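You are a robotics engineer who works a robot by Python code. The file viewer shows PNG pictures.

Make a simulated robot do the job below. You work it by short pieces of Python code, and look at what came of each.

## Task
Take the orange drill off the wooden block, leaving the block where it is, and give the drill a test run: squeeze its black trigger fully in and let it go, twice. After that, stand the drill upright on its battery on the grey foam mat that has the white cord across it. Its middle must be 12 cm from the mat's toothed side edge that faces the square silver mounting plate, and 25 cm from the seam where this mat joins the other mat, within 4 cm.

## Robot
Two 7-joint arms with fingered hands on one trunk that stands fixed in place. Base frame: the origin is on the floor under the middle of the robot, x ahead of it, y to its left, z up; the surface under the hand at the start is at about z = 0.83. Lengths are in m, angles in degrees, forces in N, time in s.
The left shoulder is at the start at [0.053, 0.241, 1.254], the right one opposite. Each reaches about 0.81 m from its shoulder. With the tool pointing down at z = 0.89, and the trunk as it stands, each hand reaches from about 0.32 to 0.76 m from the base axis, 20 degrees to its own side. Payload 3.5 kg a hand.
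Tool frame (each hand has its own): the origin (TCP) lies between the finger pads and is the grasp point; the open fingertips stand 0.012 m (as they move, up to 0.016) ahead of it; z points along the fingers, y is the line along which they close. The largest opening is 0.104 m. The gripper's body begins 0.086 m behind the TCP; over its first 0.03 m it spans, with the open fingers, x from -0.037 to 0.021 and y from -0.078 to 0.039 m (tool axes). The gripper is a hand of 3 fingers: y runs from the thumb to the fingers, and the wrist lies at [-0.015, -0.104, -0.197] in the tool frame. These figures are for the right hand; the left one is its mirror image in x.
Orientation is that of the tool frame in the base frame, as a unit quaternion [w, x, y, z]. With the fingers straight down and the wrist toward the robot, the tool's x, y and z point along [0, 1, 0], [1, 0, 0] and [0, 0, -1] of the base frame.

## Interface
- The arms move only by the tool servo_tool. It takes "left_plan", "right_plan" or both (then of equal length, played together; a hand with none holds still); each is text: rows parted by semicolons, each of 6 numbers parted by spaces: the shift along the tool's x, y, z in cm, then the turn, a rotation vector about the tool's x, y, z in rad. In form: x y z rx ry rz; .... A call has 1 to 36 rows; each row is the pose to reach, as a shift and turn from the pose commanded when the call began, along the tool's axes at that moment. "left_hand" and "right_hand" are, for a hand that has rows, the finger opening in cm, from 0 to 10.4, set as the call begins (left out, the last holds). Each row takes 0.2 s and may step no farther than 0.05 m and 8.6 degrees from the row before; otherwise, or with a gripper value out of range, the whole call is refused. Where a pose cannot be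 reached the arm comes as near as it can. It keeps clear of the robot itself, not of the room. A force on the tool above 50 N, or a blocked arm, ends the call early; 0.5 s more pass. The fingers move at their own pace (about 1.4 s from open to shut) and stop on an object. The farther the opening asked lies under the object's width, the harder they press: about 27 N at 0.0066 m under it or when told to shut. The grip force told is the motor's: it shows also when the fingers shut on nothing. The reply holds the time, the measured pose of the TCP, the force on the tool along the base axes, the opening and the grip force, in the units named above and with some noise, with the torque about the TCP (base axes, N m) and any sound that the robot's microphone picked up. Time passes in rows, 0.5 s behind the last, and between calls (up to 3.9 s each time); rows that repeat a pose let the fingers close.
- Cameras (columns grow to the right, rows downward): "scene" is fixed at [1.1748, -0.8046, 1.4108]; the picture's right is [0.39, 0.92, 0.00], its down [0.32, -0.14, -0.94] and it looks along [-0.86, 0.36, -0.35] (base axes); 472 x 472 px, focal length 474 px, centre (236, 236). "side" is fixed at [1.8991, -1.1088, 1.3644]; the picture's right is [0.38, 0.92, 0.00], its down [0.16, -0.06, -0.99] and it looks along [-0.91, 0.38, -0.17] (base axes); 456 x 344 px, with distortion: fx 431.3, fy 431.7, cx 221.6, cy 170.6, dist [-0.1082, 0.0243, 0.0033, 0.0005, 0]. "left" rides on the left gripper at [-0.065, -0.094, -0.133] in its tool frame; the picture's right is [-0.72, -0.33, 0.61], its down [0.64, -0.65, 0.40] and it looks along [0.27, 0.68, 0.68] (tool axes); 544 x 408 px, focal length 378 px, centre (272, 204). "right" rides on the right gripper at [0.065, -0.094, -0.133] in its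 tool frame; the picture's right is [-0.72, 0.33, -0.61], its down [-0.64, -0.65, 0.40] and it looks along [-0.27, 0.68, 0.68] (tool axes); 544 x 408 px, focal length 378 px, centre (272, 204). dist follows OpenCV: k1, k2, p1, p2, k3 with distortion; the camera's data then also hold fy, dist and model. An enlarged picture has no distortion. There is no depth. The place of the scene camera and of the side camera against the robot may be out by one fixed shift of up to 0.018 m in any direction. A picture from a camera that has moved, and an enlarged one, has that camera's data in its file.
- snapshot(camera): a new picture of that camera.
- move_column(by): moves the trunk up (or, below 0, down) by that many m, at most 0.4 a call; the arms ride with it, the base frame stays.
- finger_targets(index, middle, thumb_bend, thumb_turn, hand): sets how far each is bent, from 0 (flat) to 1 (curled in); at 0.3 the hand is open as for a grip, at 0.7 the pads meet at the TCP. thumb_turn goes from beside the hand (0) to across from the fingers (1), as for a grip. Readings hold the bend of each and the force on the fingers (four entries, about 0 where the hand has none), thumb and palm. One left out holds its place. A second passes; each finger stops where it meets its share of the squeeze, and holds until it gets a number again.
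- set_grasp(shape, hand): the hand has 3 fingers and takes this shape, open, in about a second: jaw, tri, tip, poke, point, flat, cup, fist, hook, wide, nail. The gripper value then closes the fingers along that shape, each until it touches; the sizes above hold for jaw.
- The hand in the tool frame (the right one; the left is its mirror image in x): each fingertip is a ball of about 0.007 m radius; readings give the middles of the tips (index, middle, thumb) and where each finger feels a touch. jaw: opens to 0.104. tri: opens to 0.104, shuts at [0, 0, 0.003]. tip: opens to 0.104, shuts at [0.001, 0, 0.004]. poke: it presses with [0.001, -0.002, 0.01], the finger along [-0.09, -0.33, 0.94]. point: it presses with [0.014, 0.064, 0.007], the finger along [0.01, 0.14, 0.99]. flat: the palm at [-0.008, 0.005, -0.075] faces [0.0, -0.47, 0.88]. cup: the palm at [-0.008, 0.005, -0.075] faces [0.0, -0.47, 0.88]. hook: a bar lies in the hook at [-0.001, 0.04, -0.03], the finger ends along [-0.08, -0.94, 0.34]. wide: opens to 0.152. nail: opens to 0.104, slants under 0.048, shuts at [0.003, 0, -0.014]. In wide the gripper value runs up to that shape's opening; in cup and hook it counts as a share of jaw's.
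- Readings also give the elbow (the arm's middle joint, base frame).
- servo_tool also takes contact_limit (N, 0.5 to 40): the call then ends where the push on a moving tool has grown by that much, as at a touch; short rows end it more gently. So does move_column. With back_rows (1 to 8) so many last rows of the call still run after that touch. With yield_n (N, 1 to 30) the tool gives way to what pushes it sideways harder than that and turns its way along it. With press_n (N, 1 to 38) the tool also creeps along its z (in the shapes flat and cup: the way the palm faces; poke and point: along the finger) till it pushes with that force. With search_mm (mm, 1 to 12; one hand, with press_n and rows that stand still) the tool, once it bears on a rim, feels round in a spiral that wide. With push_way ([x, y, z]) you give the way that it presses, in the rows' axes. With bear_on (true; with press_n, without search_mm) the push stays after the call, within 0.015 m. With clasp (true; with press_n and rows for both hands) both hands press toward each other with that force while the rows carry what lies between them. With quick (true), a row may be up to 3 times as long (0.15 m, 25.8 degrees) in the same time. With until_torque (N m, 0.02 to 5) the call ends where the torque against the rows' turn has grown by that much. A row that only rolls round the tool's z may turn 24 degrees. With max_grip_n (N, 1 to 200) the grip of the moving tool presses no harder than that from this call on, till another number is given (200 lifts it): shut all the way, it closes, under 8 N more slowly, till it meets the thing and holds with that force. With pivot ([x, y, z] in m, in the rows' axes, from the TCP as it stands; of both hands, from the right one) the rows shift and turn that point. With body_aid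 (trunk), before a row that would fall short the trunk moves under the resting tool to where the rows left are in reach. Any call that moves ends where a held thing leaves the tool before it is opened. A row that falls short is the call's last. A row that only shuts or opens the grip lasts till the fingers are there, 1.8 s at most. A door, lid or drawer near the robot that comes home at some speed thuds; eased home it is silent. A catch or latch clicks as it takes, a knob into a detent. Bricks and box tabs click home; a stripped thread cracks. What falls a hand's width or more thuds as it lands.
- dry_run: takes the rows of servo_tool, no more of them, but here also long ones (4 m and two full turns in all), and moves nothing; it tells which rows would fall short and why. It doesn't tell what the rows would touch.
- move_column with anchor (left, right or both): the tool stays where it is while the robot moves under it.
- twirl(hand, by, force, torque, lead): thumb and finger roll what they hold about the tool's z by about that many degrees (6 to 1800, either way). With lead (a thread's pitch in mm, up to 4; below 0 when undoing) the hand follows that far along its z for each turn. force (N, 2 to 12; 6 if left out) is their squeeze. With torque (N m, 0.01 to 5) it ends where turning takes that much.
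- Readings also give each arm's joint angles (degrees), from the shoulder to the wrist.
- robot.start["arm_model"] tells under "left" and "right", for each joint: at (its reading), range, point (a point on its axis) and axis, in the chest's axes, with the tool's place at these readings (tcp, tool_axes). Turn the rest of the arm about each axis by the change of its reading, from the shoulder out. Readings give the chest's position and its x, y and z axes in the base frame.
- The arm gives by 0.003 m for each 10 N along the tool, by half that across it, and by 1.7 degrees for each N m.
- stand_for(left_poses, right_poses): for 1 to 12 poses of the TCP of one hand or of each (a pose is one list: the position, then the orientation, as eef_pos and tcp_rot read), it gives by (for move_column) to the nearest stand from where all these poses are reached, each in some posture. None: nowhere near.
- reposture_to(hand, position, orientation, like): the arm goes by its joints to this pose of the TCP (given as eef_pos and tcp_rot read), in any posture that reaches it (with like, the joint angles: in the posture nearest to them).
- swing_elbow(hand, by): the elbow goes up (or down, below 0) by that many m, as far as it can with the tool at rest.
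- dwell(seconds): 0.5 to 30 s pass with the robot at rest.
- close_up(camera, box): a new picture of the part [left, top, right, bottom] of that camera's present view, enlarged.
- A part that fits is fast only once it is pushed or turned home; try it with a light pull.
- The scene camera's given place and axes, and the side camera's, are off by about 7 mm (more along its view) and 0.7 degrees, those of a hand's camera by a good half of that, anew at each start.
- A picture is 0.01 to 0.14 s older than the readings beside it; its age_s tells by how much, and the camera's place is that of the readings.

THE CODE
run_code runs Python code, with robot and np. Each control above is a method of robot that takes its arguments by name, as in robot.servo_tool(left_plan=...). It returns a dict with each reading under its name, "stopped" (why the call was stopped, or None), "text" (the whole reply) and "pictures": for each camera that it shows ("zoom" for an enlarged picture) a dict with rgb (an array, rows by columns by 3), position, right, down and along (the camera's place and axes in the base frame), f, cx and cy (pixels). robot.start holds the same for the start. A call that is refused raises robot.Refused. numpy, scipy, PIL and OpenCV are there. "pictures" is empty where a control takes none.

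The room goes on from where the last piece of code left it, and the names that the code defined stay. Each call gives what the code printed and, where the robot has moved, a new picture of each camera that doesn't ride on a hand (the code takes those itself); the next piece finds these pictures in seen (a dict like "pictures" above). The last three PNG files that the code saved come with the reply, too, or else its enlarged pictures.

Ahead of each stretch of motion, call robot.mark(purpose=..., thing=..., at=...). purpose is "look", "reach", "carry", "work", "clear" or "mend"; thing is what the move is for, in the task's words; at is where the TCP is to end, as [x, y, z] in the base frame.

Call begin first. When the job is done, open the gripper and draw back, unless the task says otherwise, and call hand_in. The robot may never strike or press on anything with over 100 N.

Request:
begin()

```text
The code runs in /workdir/runs/start0.
t: 0.0
left_eef_pos: [0.4413, -0.0875, 1.3379]
left_tcp_rot: [0.0, 0.707, 0.707, -0.001]
left_wrist_force: [0.9, 0.8, 0.8]
left_ft_torque: [0.01, -0.03, -0.04]
left_width: 0.1037
left_grip_force: 0.1
left_shape: jaw
left_bend: [0.3, 0.3, 0.3, 0.97]
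left_finger forces: [0.0, 0.0, 0.1, 0.0, 0.1, 0.0]
left_fingertips: [[-0.0058, 0.058, 0.0029], [0.0111, 0.0593, 0.004], [-0.0003, -0.0583, 0.0022]]
left_joint angles: [118.8, -10.5, -59.2, 70.1, 64.0, -115.2, 71.1]
left_elbow: [0.3122, 0.1613, 1.3824]
right_eef_pos: [0.1643, -0.5773, 1.1738]
right_tcp_rot: [0.0, 0.707, 0.707, 0.0]
right_wrist_force: [-0.2, -0.4, 0.5]
right_ft_torque: [-0.01, 0.0, 0.03]
right_width: 0.1035
right_grip_force: 0.1
right_shape: jaw
right_bend: [0.3, 0.3, 0.3, 0.97]
right_finger forces: [0.0, 0.0, 0.0, 0.1, 0.0, 0.0]
right_fingertips: [[0.0058, 0.0584, 0.0032], [-0.0101, 0.0589, 0.0041], [-0.0007, -0.0591, 0.0018]]
right_joint angles: [138.5, 24.1, 74.3, 112.5, 79.6, 99.8, 41.8]
right_elbow: [0.2418, -0.3901, 1.4437]
trunk travel left (down, up): [-0.35, 0.404]
chest position: [0.0332, -0.0003, 1.2558]
chest axes: [[0.9959, 0.0, -0.0909], [0.0, 1.0, 0.0], [0.0909, 0.0, 0.9959]]
at 0 s; pictures: scene, side
```

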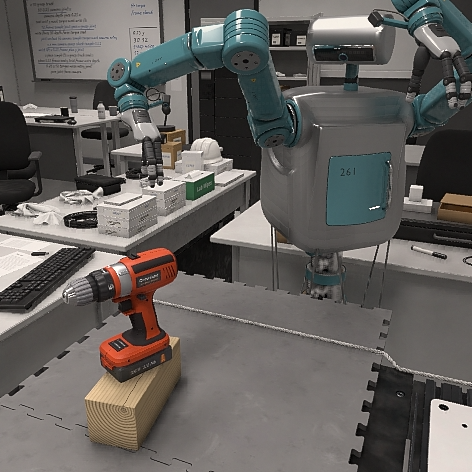

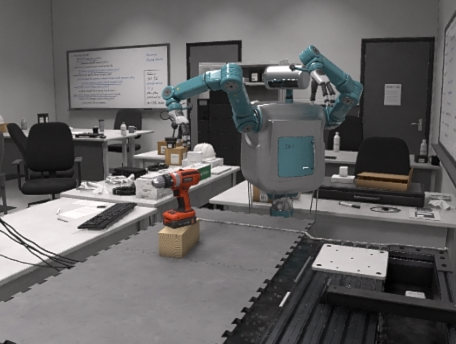

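```python
import numpy as np, pprint
from PIL import Image
s=robot.start
print(s.keys())
for k,v in s['pictures'].items():
    print(k,{a:b for a,b in v.items() if a!='rgb'})
pprint.pprint(s['arm_model'])
def save(p,name,scale=1):
    im=Image.fromarray(np.asarray(p['rgb']).astype(np.uint8))
    if scale!=1: im=im.resize((int(im.width*scale),int(im.height*scale)),Image.LANCZOS)
    im.save(name)
r=robot.close_up(camera='scene',box=[40,230,220,460])
print(r['text'])
z1=r['pictures']['zoom']; save(z1,'z1.png'); print({a:b for a,b in z1.items() if a!='rgb'}, z1['rgb'].shape)
L0=robot.snapshot(camera='left')['pictures']['left']; save(L0,'L0.png',2)
R0=robot.snapshot(camera='right')['pictures']['right']; save(R0,'R0.png',2)
for p in (L0,R0): print({a:b for a,b in p.items() if a!='rgb'})
```

```text
dict_keys(['stopped', 'text', 't', 'left_eef_pos', 'left_tcp_rot', 'left_wrist_force', 'left_ft_torque', 'left_width', 'left_grip_force', 'left_shape', 'left_bend', 'left_finger forces', 'left_fingertips', 'left_joint angles', 'left_elbow', 'right_eef_pos', 'right_tcp_rot', 'right_wrist_force', 'right_ft_torque', 'right_width', 'right_grip_force', 'right_shape', 'right_bend', 'right_finger forces', 'right_fingertips', 'right_joint angles', 'right_elbow', 'trunk travel left (down, up)', 'chest position', 'chest axes', 'pictures', 'arm_model'])
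scene {'position': array([ 1.1748, -0.8046,  1.4108]), 'right': array([0.3889, 0.9213, 0.    ]), 'down': array([ 0.3245, -0.137 , -0.9359]), 'along': array([-0.8623,  0.3639, -0.3522]), 'f': 473.9, 'cx': 236.0, 'cy': 236.0, 'age_s': 0.119}
right {'position': array([ 0.0708, -0.5118,  1.3066]), 'right': array([ 0.3252, -0.7208,  0.6122]), 'down': array([-0.652 , -0.6398, -0.4069]), 'along': array([ 0.6849, -0.2668, -0.678 ]), 'f': 377.9, 'cx': 272.0, 'cy': 204.0, 'age_s': 0.112}
left {'position': array([ 0.3463, -0.1538,  1.4699]), 'right': array([-0.3254, -0.7194, -0.6137]), 'down': array([-0.6528,  0.6404, -0.4046]), 'along': array([ 0.6841,  0.269 , -0.678 ]), 'f': 377.9, 'cx': 272.0, 'cy': 204.0, 'age_s': 0.099}
side {'position': array([ 1.8991, -1.1088,  1.3644]), 'right': array([0.3823, 0.924 , 0.    ]), 'down': array([ 0.1563, -0.0647, -0.9856]), 'along': array([-0.9107,  0.3768, -0.1692]), 'f': 431.3, 'cx': 221.6, 'cy': 170.6, 'fy': 431.7, 'dist': array([-0.1082,  0.0243,  0.0033,  0.0005,  0.    ]), 'model': 'radial', 'age_s': 0.132}
{'left': {'at': [118.81, -10.53, -59.2, 70.07, 64.03, -115.17, 71.1],
          'axis': [[0.0, -1.0, 0.0],
                   [-0.482, 0.0, 0.8762],
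                   [-0.8614, 0.1827, -0.4739],
                   [0.3321, -0.5034, -0.7977],
                   [0.0676, 0.8562, -0.5122],
                   [-0.7005, -0.3248, -0.6355],
                   [-0.6718, -0.0005, 0.7408]],
          'point': [[0.02, 0.1735, 0.0],
                    [0.02, 0.2405, 0.0],
                    [0.0979, 0.224, 0.0429],
                    [0.2688, 0.1612, 0.1536],
                    [0.2898, 0.0882, 0.2084],
                    [0.277, -0.0739, 0.3054],
                    [0.3139, -0.0739, 0.2646]],
          'range': [[-66.0, 170.0],
                    [-23.0, 147.0],
                    [-147.0, 147.0],
                    [2.0, 144.0],
                    [-164.0, 164.0],
                    [-115.0, 115.0],
                    [-172.0, 172.0]],
          'slides': [False, False, False, False, False, False, False],
          'tcp': [0.3989, -0.0889, 0.1184],
          'tool_axes': [[-0.0011, 1.0, -0.0002],
                        [0.9959, 0.0011, 0.0907],
                        [0.0907, -0.0001, -0.9959]]},
 'right': {'at': [138.48, 24.09, 74.32, 112.46, 79.57, 99.84, 41.77],
           'axis': [[0.0, -1.0, 0.0],
                    [0.7488, 0.0, -0.6628],
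                    [0.6051, -0.4082, 0.6835],
                    [0.6477, -0.2468, -0.7208],
                    [-0.659, -0.6562, -0.3675],
                    [0.4932, -0.746, 0.4475],
                    [0.6721, 0.0001, -0.7405]],
           'point': [[0.02, -0.1735, 0.0],
                     [0.02, -0.2405, 0.0],
                     [0.0747, -0.2775, 0.0618],
                     [0.1892, -0.3889, 0.2028],
                     [0.1415, -0.4678, 0.187],
                     [0.0167, -0.5921, 0.1174],
                     [0.0537, -0.5921, 0.0767]],
           'range': [[-66.0, 170.0],
                     [-23.0, 147.0],
                     [-147.0, 147.0],
                     [2.0, 144.0],
                     [-164.0, 164.0],
                     [-115.0, 115.0],
                     [-172.0, 172.0]],
           'slides': [False, False, False, False, False, False, False],
           'tcp': [0.1387, -0.5769, -0.0695],
           'tool_axes': [[0.0, 1.0, 0.0002],
                         [0.9958, 0.0, 0.0911],
                         [0.0911, 0.0002, -0.9958]]}}
2.05 times; it has an f, cx and cy of its own
{'position': array([ 1.1748, -0.8046,  1.4108]), 'right': array([0.3889, 0.9213, 0.    ]), 'down': array([ 0.3245, -0.137 , -0.9359]), 'along': array([-0.8623,  0.3639, -0.3522]), 'f': 972.5, 'cx': 453.5, 'cy': 12.3, 'age_s': 0.119} (472, 472, 3)
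{'position': array([ 0.3463, -0.1538,  1.4699]), 'right': array([-0.3254, -0.7194, -0.6137]), 'down': array([-0.6528,  0.6404, -0.4046]), 'along': array([ 0.6841,  0.269 , -0.678 ]), 'f': 377.9, 'cx': 272.0, 'cy': 204.0, 'age_s': 0.099}
{'position': array([ 0.0708, -0.5118,  1.3066]), 'right': array([ 0.3252, -0.7208,  0.6122]), 'down': array([-0.652 , -0.6398, -0.4069]), 'along': array([ 0.6849, -0.2668, -0.678 ]), 'f': 377.9, 'cx': 272.0, 'cy': 204.0, 'age_s': 0.112}
at 0 s; pictures: z1.png, L0.png, R0.png
```

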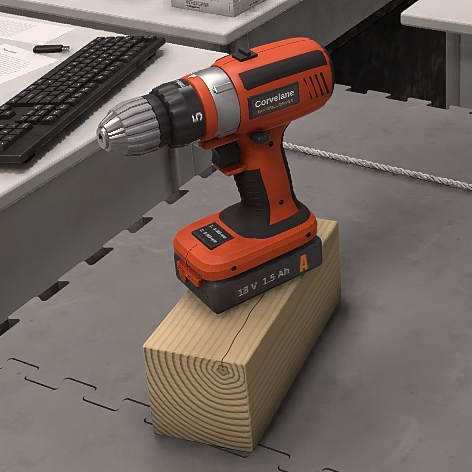

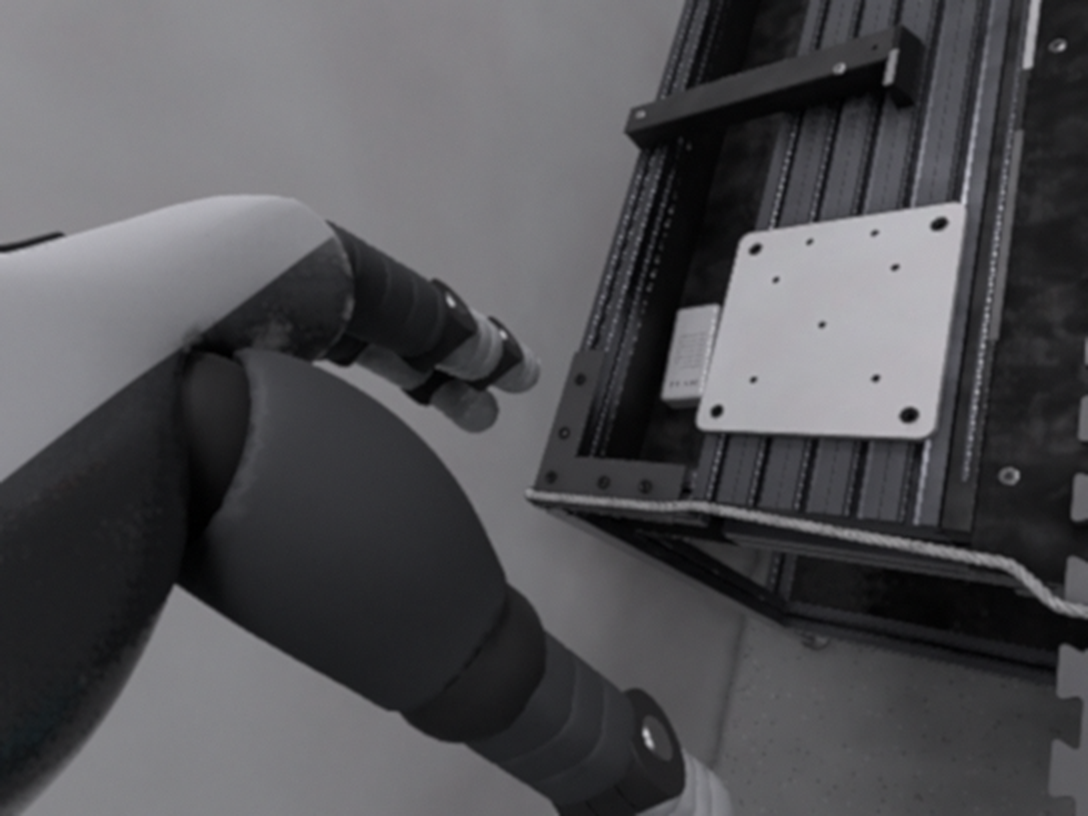

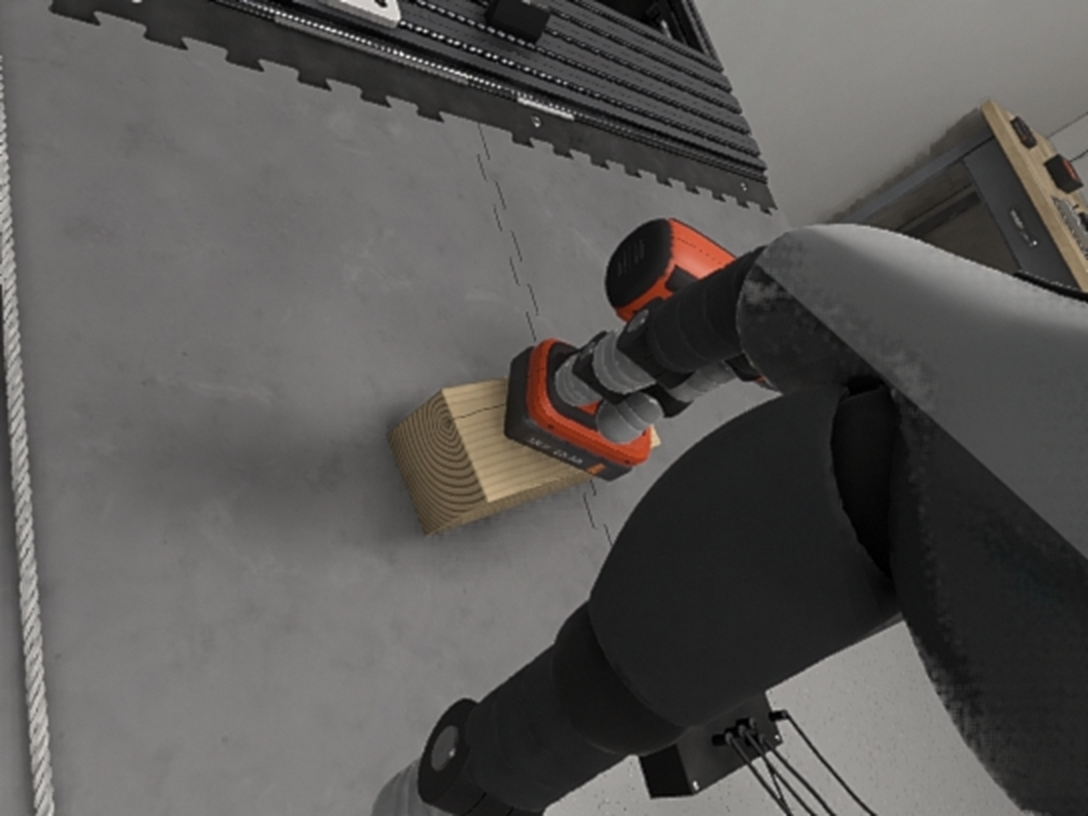

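```python
def cu(cam,box,name,scale=2):
    r=robot.close_up(camera=cam,box=box)
    z=r['pictures']['zoom']; save(z,name,scale); print(name,{a:b for a,b in z.items() if a!='rgb'}, z['rgb'].shape)
    return z
z2=cu('scene',[55,240,195,380],'z2.png')
z3=cu('side',[135,160,235,260],'z3.png')
z4=cu('scene',[105,270,185,350],'z4.png')
```

```text
z2.png {'position': array([ 1.1748, -0.8046,  1.4108]), 'right': array([0.3889, 0.9213, 0.    ]), 'down': array([ 0.3245, -0.137 , -0.9359]), 'along': array([-0.8623,  0.3639, -0.3522]), 'f': 1597.6, 'cx': 610.2, 'cy': -13.5, 'age_s': 0.119} (472, 472, 3)
z3.png {'position': array([ 1.8991, -1.1088,  1.3644]), 'right': array([0.3823, 0.924 , 0.    ]), 'down': array([ 0.1563, -0.0647, -0.9856]), 'along': array([-0.9107,  0.3768, -0.1692]), 'f': 1486.9, 'cx': 355.2, 'cy': 36.9, 'age_s': 0.132} (347, 456, 3)
z4.png {'position': array([ 1.1748, -0.8046,  1.4108]), 'right': array([0.3889, 0.9213, 0.    ]), 'down': array([ 0.3245, -0.137 , -0.9359]), 'along': array([-0.8623,  0.3639, -0.3522]), 'f': 2795.8, 'cx': 772.9, 'cy': -200.6, 'age_s': 0.119} (472, 472, 3)
at 0 s; pictures: z2.png, z3.png, z4.png
```

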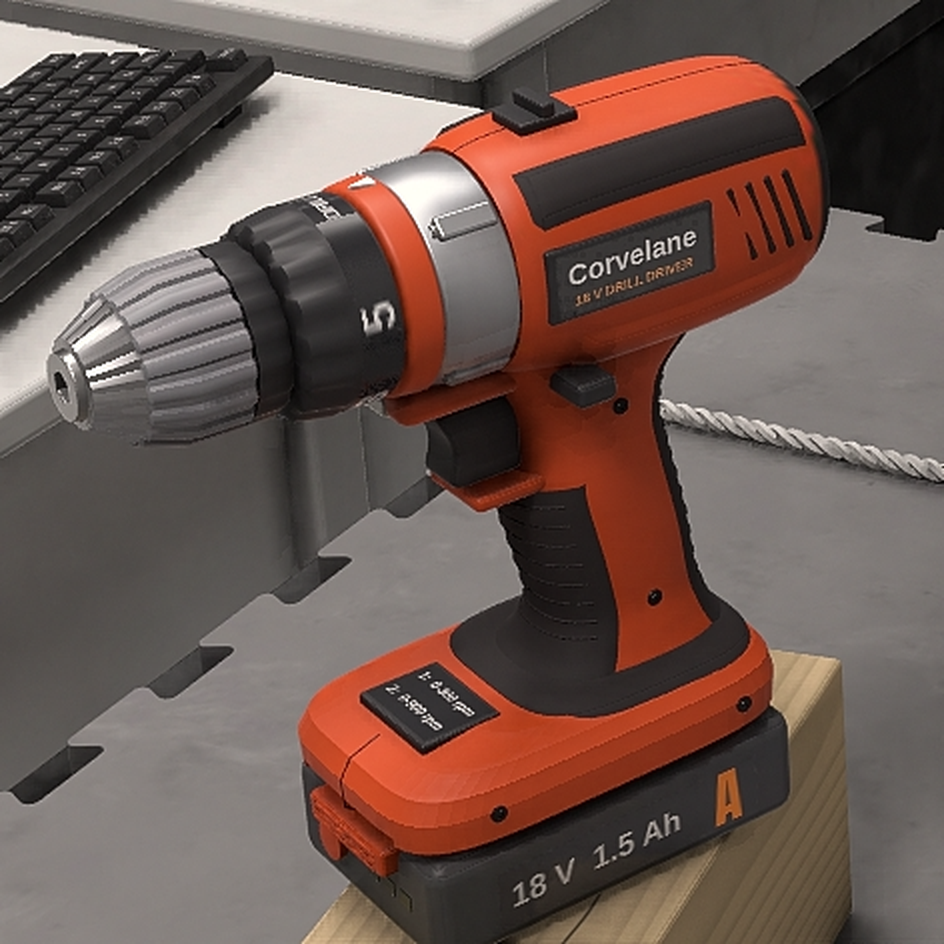

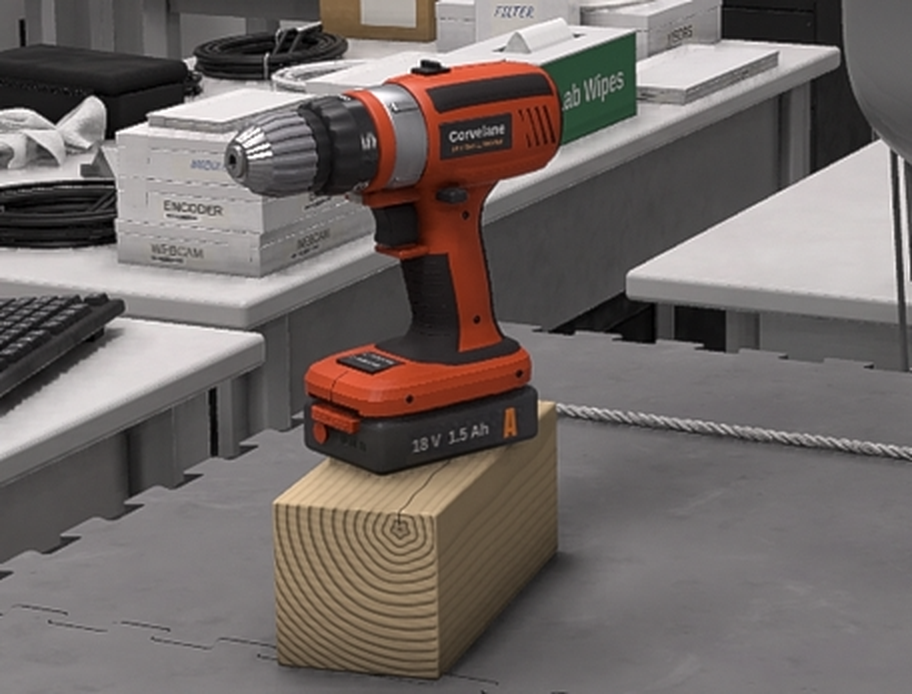

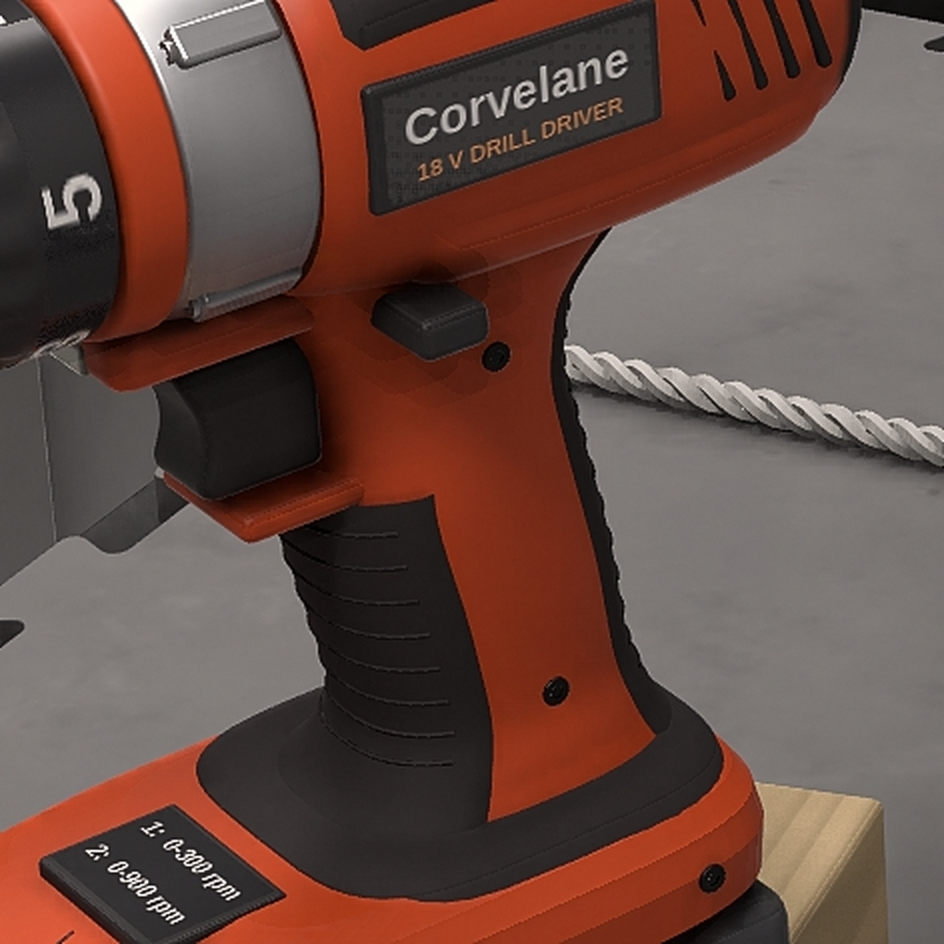

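```python
z5=cu('right',[180,90,400,290],'z5.png')
z6=cu('right',[0,0,300,200],'z6.png')
z7=cu('scene',[240,250,472,472],'z7.png')
```

```text
z5.png {'position': array([ 0.0708, -0.5118,  1.3066]), 'right': array([ 0.3252, -0.7208,  0.6122]), 'down': array([-0.652 , -0.6398, -0.4069]), 'along': array([ 0.6849, -0.2668, -0.678 ]), 'f': 771.0, 'cx': 235.3, 'cy': 232.6, 'age_s': 0.112} (408, 544, 3)
z6.png {'position': array([ 0.0708, -0.5118,  1.3066]), 'right': array([ 0.3252, -0.7208,  0.6122]), 'down': array([-0.652 , -0.6398, -0.4069]), 'along': array([ 0.6849, -0.2668, -0.678 ]), 'f': 685.3, 'cx': 493.2, 'cy': 369.9, 'age_s': 0.112} (408, 544, 3)
z7.png {'position': array([ 1.1748, -0.8046,  1.4108]), 'right': array([0.3889, 0.9213, 0.    ]), 'down': array([ 0.3245, -0.137 , -0.9359]), 'along': array([-0.8623,  0.3639, -0.3522]), 'f': 964.1, 'cx': -8.1, 'cy': -8.1, 'age_s': 0.119} (472, 472, 3)
at 0 s; pictures: z5.png, z6.png, z7.png
```

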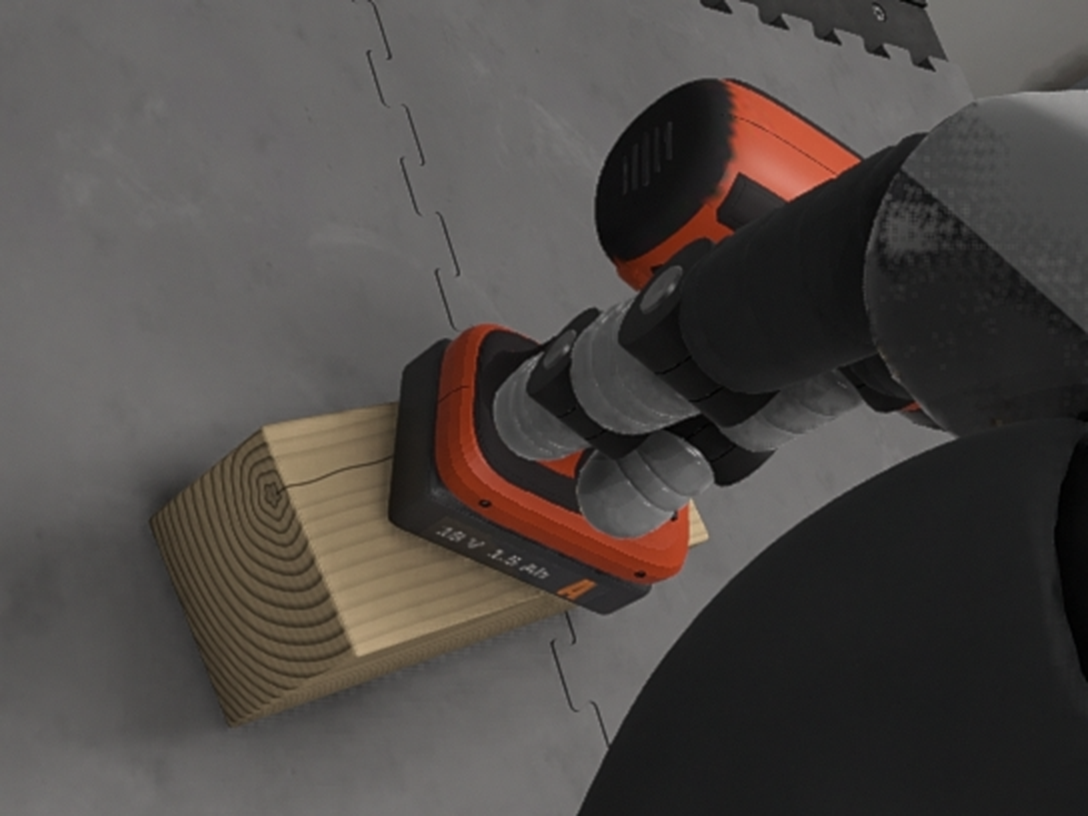

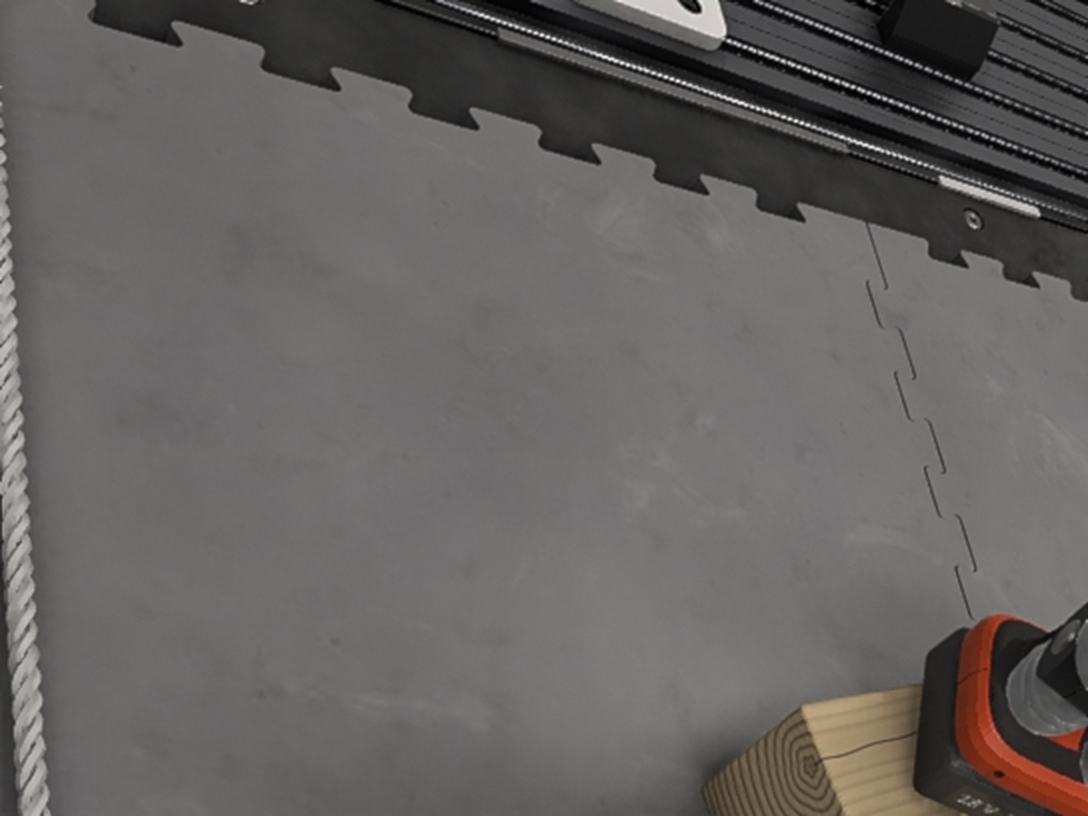

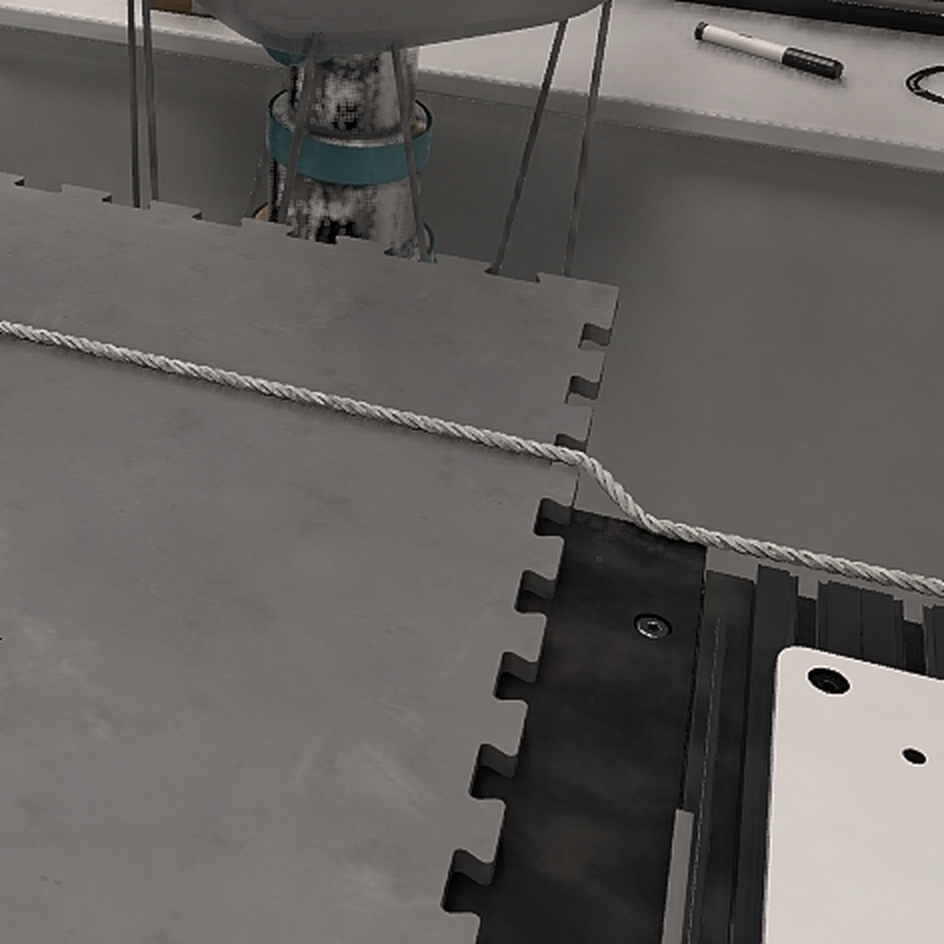

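```python
def ray(p,u,v,sc=1):
    u=u/sc; v=v/sc
    d=np.array(p['along'])+np.array(p['right'])*(u-p['cx'])/p['f']+np.array(p['down'])*(v-p['cy'])/p.get('fy',p['f'])
    return np.array(p['position'],float), d/np.linalg.norm(d)
def tri(*rs):
    A=np.zeros((3,3));b=np.zeros(3)
    for o,d in rs:
        M=np.eye(3)-np.outer(d,d);A+=M;b+=M@o
    x=np.linalg.solve(A,b)
    return x,[round(float(np.linalg.norm(np.cross(x-o,d))),4) for o,d in rs]
def onz(r,z):
    o,d=r; return o+d*(z-o[2])/d[2]
def proj(p,X,sc=1):
    X=np.asarray(X,float)-np.array(p['position'])
    w=X@np.array(p['along'])
    return np.stack([(p['cx']+p['f']*(X@np.array(p['right']))/w)*sc,(p['cy']+p.get('fy',p['f'])*(X@np.array(p['down']))/w)*sc],-1)
np.set_printoptions(precision=4,suppress=True)
print('back +y top',tri(ray(z5,263,427,2),ray(z1,337,222),ray(z3,556,403,2)))
print('back +y bot',tri(ray(z5,151,520,2),ray(z1,340,302),ray(z3,557,551,2)))
print('front -y top',tri(ray(z5,708,538,2),ray(z1,144,347),ray(z3,274,502,2)))
print('back +y top',tri(ray(z5,263,427,2),ray(z1,337,222)))
print('back +y bot',tri(ray(z5,151,520,2),ray(z1,340,302)))
print('front -y top',tri(ray(z5,708,538,2),ray(z1,144,347)))
for z in (0.83,0.84):
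    print('z',z)
    for uv in [(151,520),(231,726)]: print(' blk R',onz(ray(z5,*uv,2),z))
    for uv in [(154,433),(250,453),(340,302)]: print(' blk S',onz(ray(z1,*uv),z))
    for uv in [(866,223),(887,287),(867,282),(882,326),(899,329),(915,377),(895,373),(909,418),(945,472),(925,467),(975,570),(956,567)]: print(' seam R',onz(ray(z6,*uv,2),z))
    for uv in [(176,20),(263,45),(335,67),(412,89),(473,107),(541,126),(594,143),(655,160),(701,174),(756,189),(799,202),(866,223),(183,46),(341,91),(479,130),(600,164),(709,195),(805,221)]: print(' edge R',onz(ray(z6,*uv,2),z))
    for uv in [(619,287),(560,577),(545,614),(538,660),(527,703),(519,756),(504,800),(496,862),(481,915),(441,910),(469,796),(494,697)]: print(' edge S',onz(ray(z7,*uv,2),z))
```

```text
back +y top (array([ 0.418 , -0.5943,  0.9115]), [0.0016, 0.0081, 0.0071])
back +y bot (array([ 0.4206, -0.5956,  0.8266]), [0.0021, 0.0089, 0.0079])
front -y top (array([ 0.5319, -0.7798,  0.9137]), [0.0019, 0.0076, 0.0065])
back +y top (array([ 0.4172, -0.5976,  0.9098]), [0.0046, 0.0046])
back +y bot (array([ 0.4204, -0.5991,  0.823 ]), [0.0048, 0.0048])
front -y top (array([ 0.5315, -0.7833,  0.9125]), [0.0043, 0.0043])
z 0.83
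 blk R [ 0.4165 -0.5933  0.83  ]
 blk R [ 0.3675 -0.6607  0.83  ]
 blk S [ 0.5291 -0.7886  0.83  ]
 blk S [ 0.5788 -0.723   0.83  ]
 blk S [ 0.4283 -0.6062  0.83  ]
 seam R [ 0.8143 -0.4807  0.83  ]
 seam R [ 0.7814 -0.5144  0.83  ]
 seam R [ 0.7707 -0.504   0.83  ]
 seam R [ 0.7495 -0.5266  0.83  ]
 seam R [ 0.7592 -0.5351  0.83  ]
 seam R [ 0.7361 -0.5592  0.83  ]
 seam R [ 0.7254 -0.5489  0.83  ]
 seam R [ 0.7039 -0.5704  0.83  ]
 seam R [ 0.6907 -0.6045  0.83  ]
 seam R [ 0.6815 -0.5936  0.83  ]
 seam R [ 0.6455 -0.6486  0.83  ]
 seam R [ 0.6364 -0.6385  0.83  ]
 edge R [ 0.5524 -0.2261  0.83  ]
 edge R [ 0.5767 -0.2492  0.83  ]
 edge R [ 0.5977 -0.2703  0.83  ]
 edge R [ 0.6225 -0.2938  0.83  ]
 edge R [ 0.6432 -0.314   0.83  ]
 edge R [ 0.6685 -0.3376  0.83  ]
 edge R [ 0.6881 -0.358   0.83  ]
 edge R [ 0.7137 -0.382   0.83  ]
 edge R [ 0.7334 -0.4016  0.83  ]
 edge R [ 0.7596 -0.4257  0.83  ]
 edge R [ 0.7803 -0.4463  0.83  ]
 edge R [ 0.8143 -0.4807  0.83  ]
 edge R [ 0.5436 -0.2367  0.83  ]
 edge R [ 0.5885 -0.2805  0.83  ]
 edge R [ 0.6337 -0.3243  0.83  ]
 edge R [ 0.6789 -0.3679  0.83  ]
 edge R [ 0.7246 -0.4125  0.83  ]
 edge R [ 0.7708 -0.456   0.83  ]
 edge S [ 0.3802 -0.0534  0.83  ]
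 edge S [ 0.5884 -0.2629  0.83  ]
 edge S [ 0.6073 -0.2863  0.83  ]
 edge S [ 0.6313 -0.309   0.83  ]
 edge S [ 0.6516 -0.3306  0.83  ]
 edge S [ 0.676  -0.3534  0.83  ]
 edge S [ 0.6936 -0.3743  0.83  ]
 edge S [ 0.7188 -0.3971  0.83  ]
 edge S [ 0.7376 -0.418   0.83  ]
 edge S [ 0.7299 -0.4304  0.83  ]
 edge S [ 0.6863 -0.386   0.83  ]
 edge S [ 0.6431 -0.3414  0.83  ]
z 0.84
 blk R [ 0.4093 -0.5916  0.84  ]
 blk R [ 0.3613 -0.6576  0.84  ]
 blk S [ 0.5402 -0.7888  0.84  ]
 blk S [ 0.5891 -0.7244  0.84  ]
 blk S [ 0.4411 -0.6096  0.84  ]
 seam R [ 0.7987 -0.4813  0.84  ]
 seam R [ 0.7665 -0.5143  0.84  ]
 seam R [ 0.756  -0.5042  0.84  ]
 seam R [ 0.7353 -0.5263  0.84  ]
 seam R [ 0.7448 -0.5346  0.84  ]
 seam R [ 0.7221 -0.5582  0.84  ]
 seam R [ 0.7116 -0.5481  0.84  ]
 seam R [ 0.6906 -0.5692  0.84  ]
 seam R [ 0.6777 -0.6026  0.84  ]
 seam R [ 0.6687 -0.5919  0.84  ]
 seam R [ 0.6335 -0.6457  0.84  ]
 seam R [ 0.6246 -0.6358  0.84  ]
 edge R [ 0.5423 -0.2321  0.84  ]
 edge R [ 0.5661 -0.2547  0.84  ]
 edge R [ 0.5866 -0.2753  0.84  ]
 edge R [ 0.6109 -0.2984  0.84  ]
 edge R [ 0.6312 -0.3182  0.84  ]
 edge R [ 0.6559 -0.3412  0.84  ]
 edge R [ 0.6752 -0.3612  0.84  ]
 edge R [ 0.7002 -0.3847  0.84  ]
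 edge R [ 0.7195 -0.4039  0.84  ]
 edge R [ 0.7451 -0.4275  0.84  ]
 edge R [ 0.7654 -0.4476  0.84  ]
 edge R [ 0.7987 -0.4813  0.84  ]
 edge R [ 0.5337 -0.2425  0.84  ]
 edge R [ 0.5777 -0.2853  0.84  ]
 edge R [ 0.6219 -0.3282  0.84  ]
 edge R [ 0.6661 -0.3709  0.84  ]
 edge R [ 0.7109 -0.4146  0.84  ]
 edge R [ 0.7562 -0.4572  0.84  ]
 edge S [ 0.3939 -0.0664  0.84  ]
 edge S [ 0.5985 -0.2722  0.84  ]
 edge S [ 0.617  -0.2952  0.84  ]
 edge S [ 0.6406 -0.3175  0.84  ]
 edge S [ 0.6606 -0.3387  0.84  ]
 edge S [ 0.6846 -0.3612  0.84  ]
 edge S [ 0.7019 -0.3817  0.84  ]
 edge S [ 0.7266 -0.4041  0.84  ]
 edge S [ 0.7452 -0.4246  0.84  ]
 edge S [ 0.7375 -0.4369  0.84  ]
 edge S [ 0.6947 -0.3932  0.84  ]
 edge S [ 0.6522 -0.3493  0.84  ]
at 0 s; pictures: none, as the robot has not moved
```

```python
for z in (0.945,0.95,0.955):
    a=onz(ray(z2,499,814,2),z);b=onz(ray(z2,743,704,2),z)
    c=onz(ray(z5,640,574,2),z);d=onz(ray(z5,484,503,2),z)
    e=onz(ray(z3,409,398,2),z);f=onz(ray(z3,519,373,2),z)
    print(z,a,b,np.linalg.norm(a-b),np.degrees(np.arctan2(*(a-b)[[1,0]])),'|',c,d,np.linalg.norm(c-d),np.degrees(np.arctan2(*(c-d)[[1,0]])),'|',e,f,np.degrees(np.arctan2(*(e-f)[[1,0]])))
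h1=cu('scene',[95,80,205,190],'h1.png')
h2=cu('side',[150,85,220,155],'h2.png')
h3=cu('scene',[362,0,472,110],'h3.png')
```

```text
0.945 [ 0.5019 -0.7113  0.945 ] [ 0.4788 -0.6443  0.945 ] 0.07090285708606425 -71.03108813206698 | [ 0.4523 -0.733   0.945 ] [ 0.4266 -0.6647  0.945 ] 0.07289473717000118 -69.38449421801059 | [ 0.4856 -0.6902  0.945 ] [ 0.462 -0.623  0.945] -70.64876915747014
0.95 [ 0.5091 -0.7123  0.95  ] [ 0.4863 -0.646   0.95  ] 0.07014177017015553 -71.03108813206701 | [ 0.447  -0.7299  0.95  ] [ 0.4217 -0.6626  0.95  ] 0.07188679002992931 -69.38449421801066 | [ 0.5024 -0.6952  0.95  ] [ 0.4791 -0.6288  0.95  ] -70.64876915747027
0.955 [ 0.5163 -0.7133  0.955 ] [ 0.4938 -0.6477  0.955 ] 0.06938068325424669 -71.031088132067 | [ 0.4417 -0.7269  0.955 ] [ 0.4168 -0.6605  0.955 ] 0.0708788428898574 -69.38449421801059 | [ 0.5193 -0.7002  0.955 ] [ 0.4962 -0.6346  0.955 ] -70.64876915747033
h1.png {'position': array([ 1.1748, -0.8046,  1.4108]), 'right': array([0.3889, 0.9213, 0.    ]), 'down': array([ 0.3245, -0.137 , -0.9359]), 'along': array([-0.8623,  0.3639, -0.3522]), 'f': 2033.3, 'cx': 605.0, 'cy': 669.4, 'age_s': 0.119} (472, 472, 3)
h2.png {'position': array([ 1.8991, -1.1088,  1.3644]), 'right': array([0.3823, 0.924 , 0.    ]), 'down': array([ 0.1563, -0.0647, -0.9856]), 'along': array([-0.9107,  0.3768, -0.1692]), 'f': 2113.0, 'cx': 408.9, 'cy': 423.0, 'age_s': 0.132} (347, 456, 3)
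h3.png {'position': array([ 1.1748, -0.8046,  1.4108]), 'right': array([0.3889, 0.9213, 0.    ]), 'down': array([ 0.3245, -0.137 , -0.9359]), 'along': array([-0.8623,  0.3639, -0.3522]), 'f': 2033.3, 'cx': -540.7, 'cy': 1012.7, 'age_s': 0.119} (472, 472, 3)
at 0 s; pictures: h1.png, h2.png, h3.png
```

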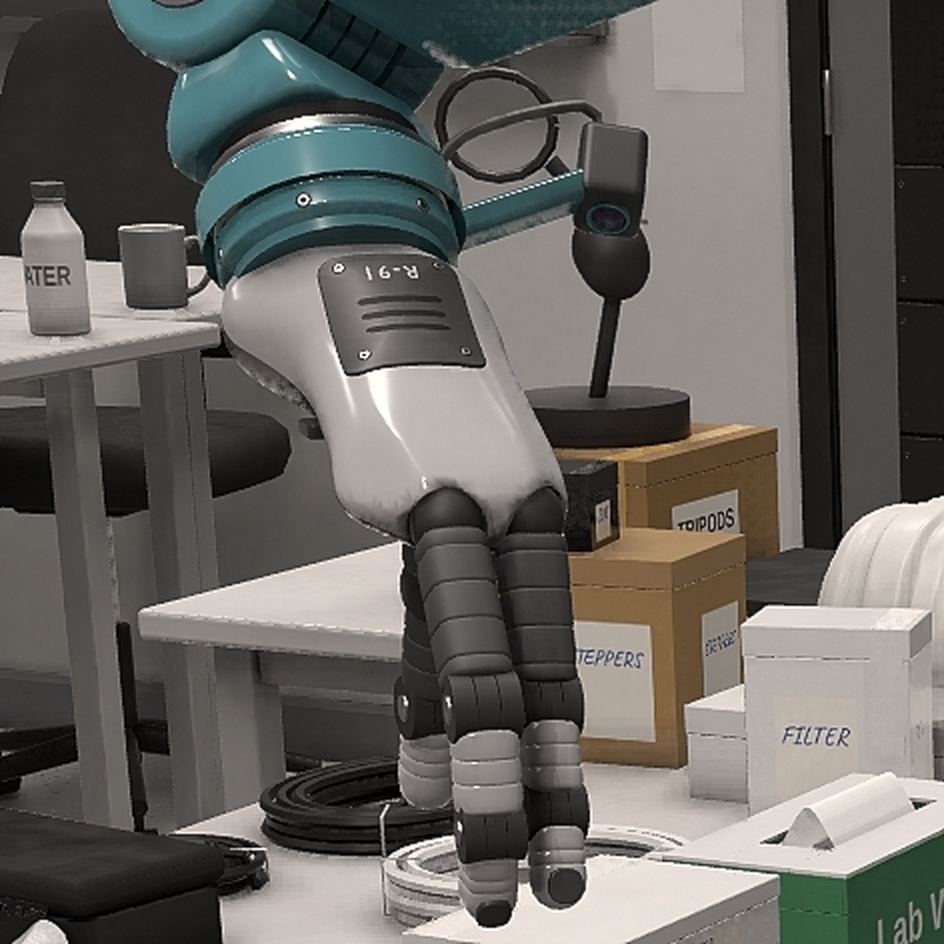

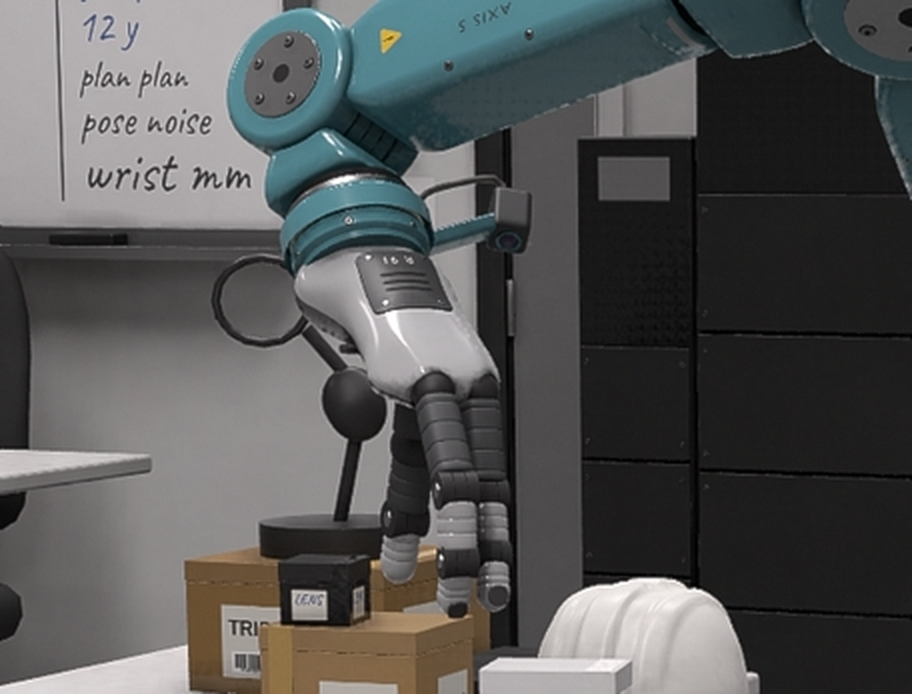

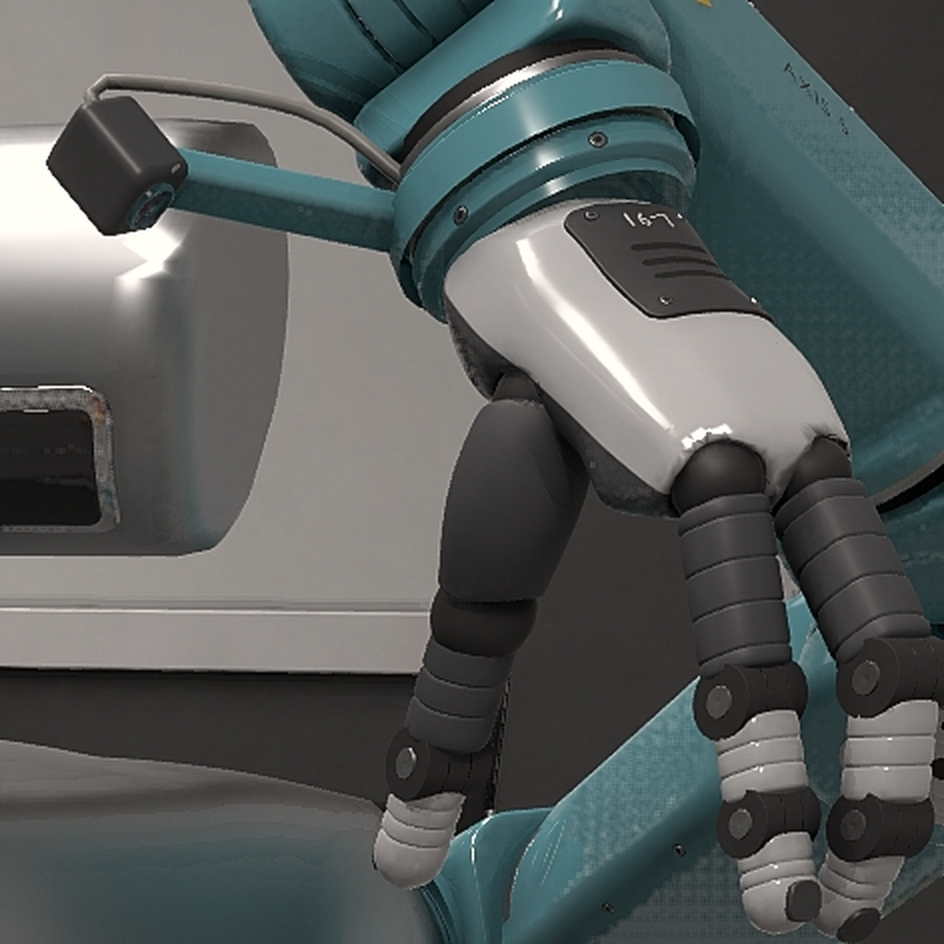

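```python
from scipy.spatial.transform import Rotation as Rot
def q2R(q): return Rot.from_quat([q[1],q[2],q[3],q[0]]).as_matrix()
def R2q(R):
    q=Rot.from_matrix(R).as_quat(); return [q[3],q[0],q[1],q[2]]
def pose(r,h): return np.array(r[h+'_eef_pos'],float), q2R(r[h+'_tcp_rot'])
pr,Rr=pose(s,'right'); pl,Rl=pose(s,'left')
tr=[pr+Rr@np.array(t) for t in s['right_fingertips']]+[pr+Rr@np.array([0.065,-0.094,-0.133])]
tl=[pl+Rl@np.array(t) for t in s['left_fingertips']]+[pl+Rl@np.array([-0.065,-0.094,-0.133])]
print(proj(h1,tr,2)); print(proj(h2,tr,2)); print(proj(h3,tl,2))
from PIL import ImageDraw
def overlay(p,pts,name,sc=2,lines=(),rad=3):
    im=Image.fromarray(np.asarray(p['rgb']).astype(np.uint8)); im=im.resize((int(im.width*sc),int(im.height*sc)),Image.LANCZOS)
    d=ImageDraw.Draw(im)
    for X in pts:
        u,v=proj(p,X,sc); d.ellipse([u-rad,v-rad,u+rad,v+rad],outline=(0,255,0))
    for L in lines:
        uv=proj(p,np.array(L),sc); d.line([tuple(x) for x in uv],fill=(0,255,255))
    im.save(name)
overlay(h1,tr,'o1.png');overlay(h3,tl,'o3.png')
```

```text
[[571.4583 862.15  ]
 [507.9278 872.4405]
 [436.1754 761.2855]
 [615.1084 220.9127]]
[[471.4043 592.2991]
 [435.2586 596.189 ]
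 [375.449  562.7217]
 [488.6511 250.6565]]
[[757.8952 874.6459]
 [821.3016 877.883 ]
 [396.1594 830.8995]
 [140.1462 212.9149]]
at 0 s; pictures: o1.png, o3.png
```

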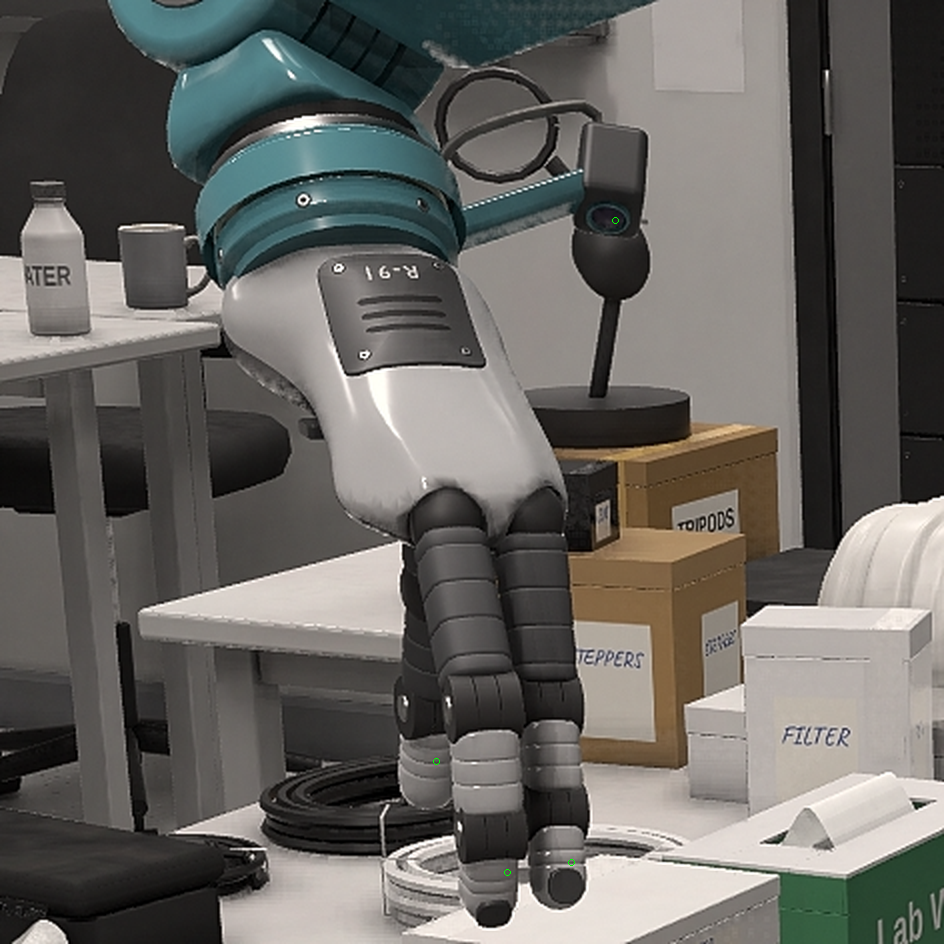

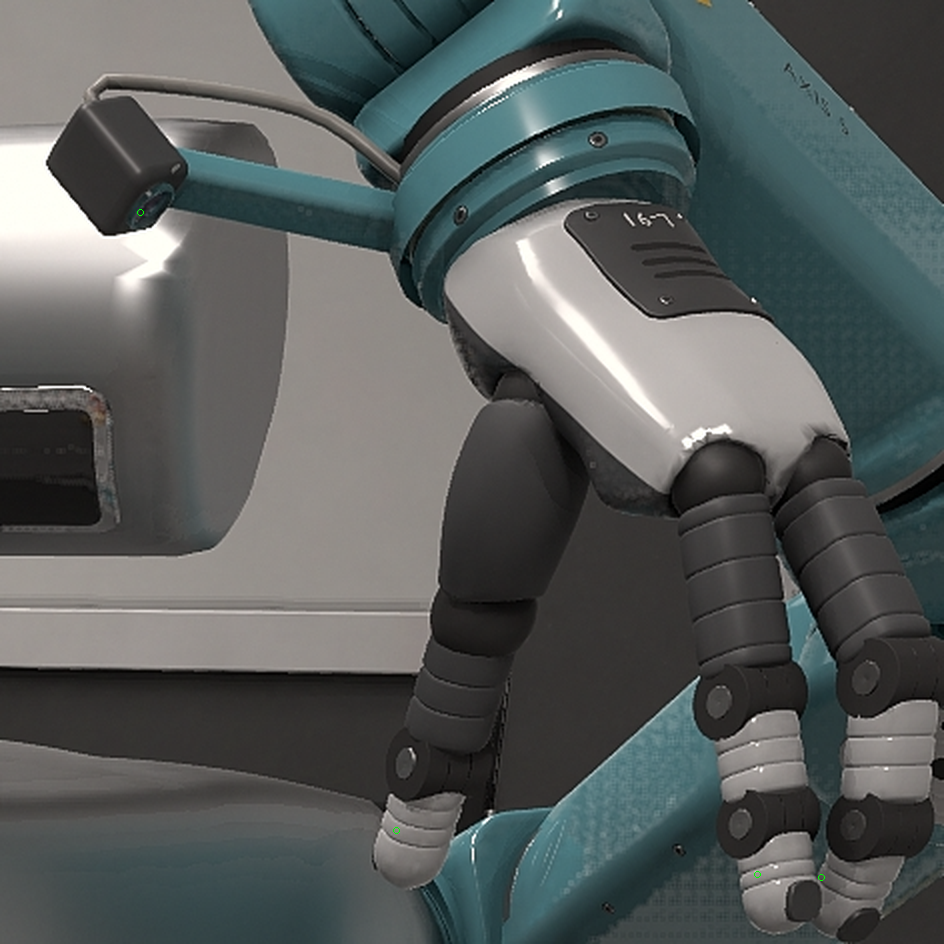

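```python
print(proj(z5,tr[:2],2), proj(R0,tr[:3],2))
overlay(z5,tr[:2],'o1.png')
z8=cu('scene',[75,325,195,455],'z8.png')
z9=cu('side',[215,215,335,344],'z9.png')
```

```text
[[537.2478 425.1962]
 [614.2021 498.6034]] [[576.6669 388.3924]
 [614.3855 424.3724]
 [409.9436 834.1293]]
z8.png {'position': array([ 1.1748, -0.8046,  1.4108]), 'right': array([0.3889, 0.9213, 0.    ]), 'down': array([ 0.3245, -0.137 , -0.9359]), 'along': array([-0.8623,  0.3639, -0.3522]), 'f': 1720.5, 'cx': 602.7, 'cy': -323.1, 'age_s': 0.119} (472, 472, 3)
z9.png {'position': array([ 1.8991, -1.1088,  1.3644]), 'right': array([0.3823, 0.924 , 0.    ]), 'down': array([ 0.1563, -0.0647, -0.9856]), 'along': array([-0.9107,  0.3768, -0.1692]), 'f': 1130.2, 'cx': 84.9, 'cy': -116.5, 'age_s': 0.132} (347, 456, 3)
at 0 s; pictures: o1.png, z8.png, z9.png
```

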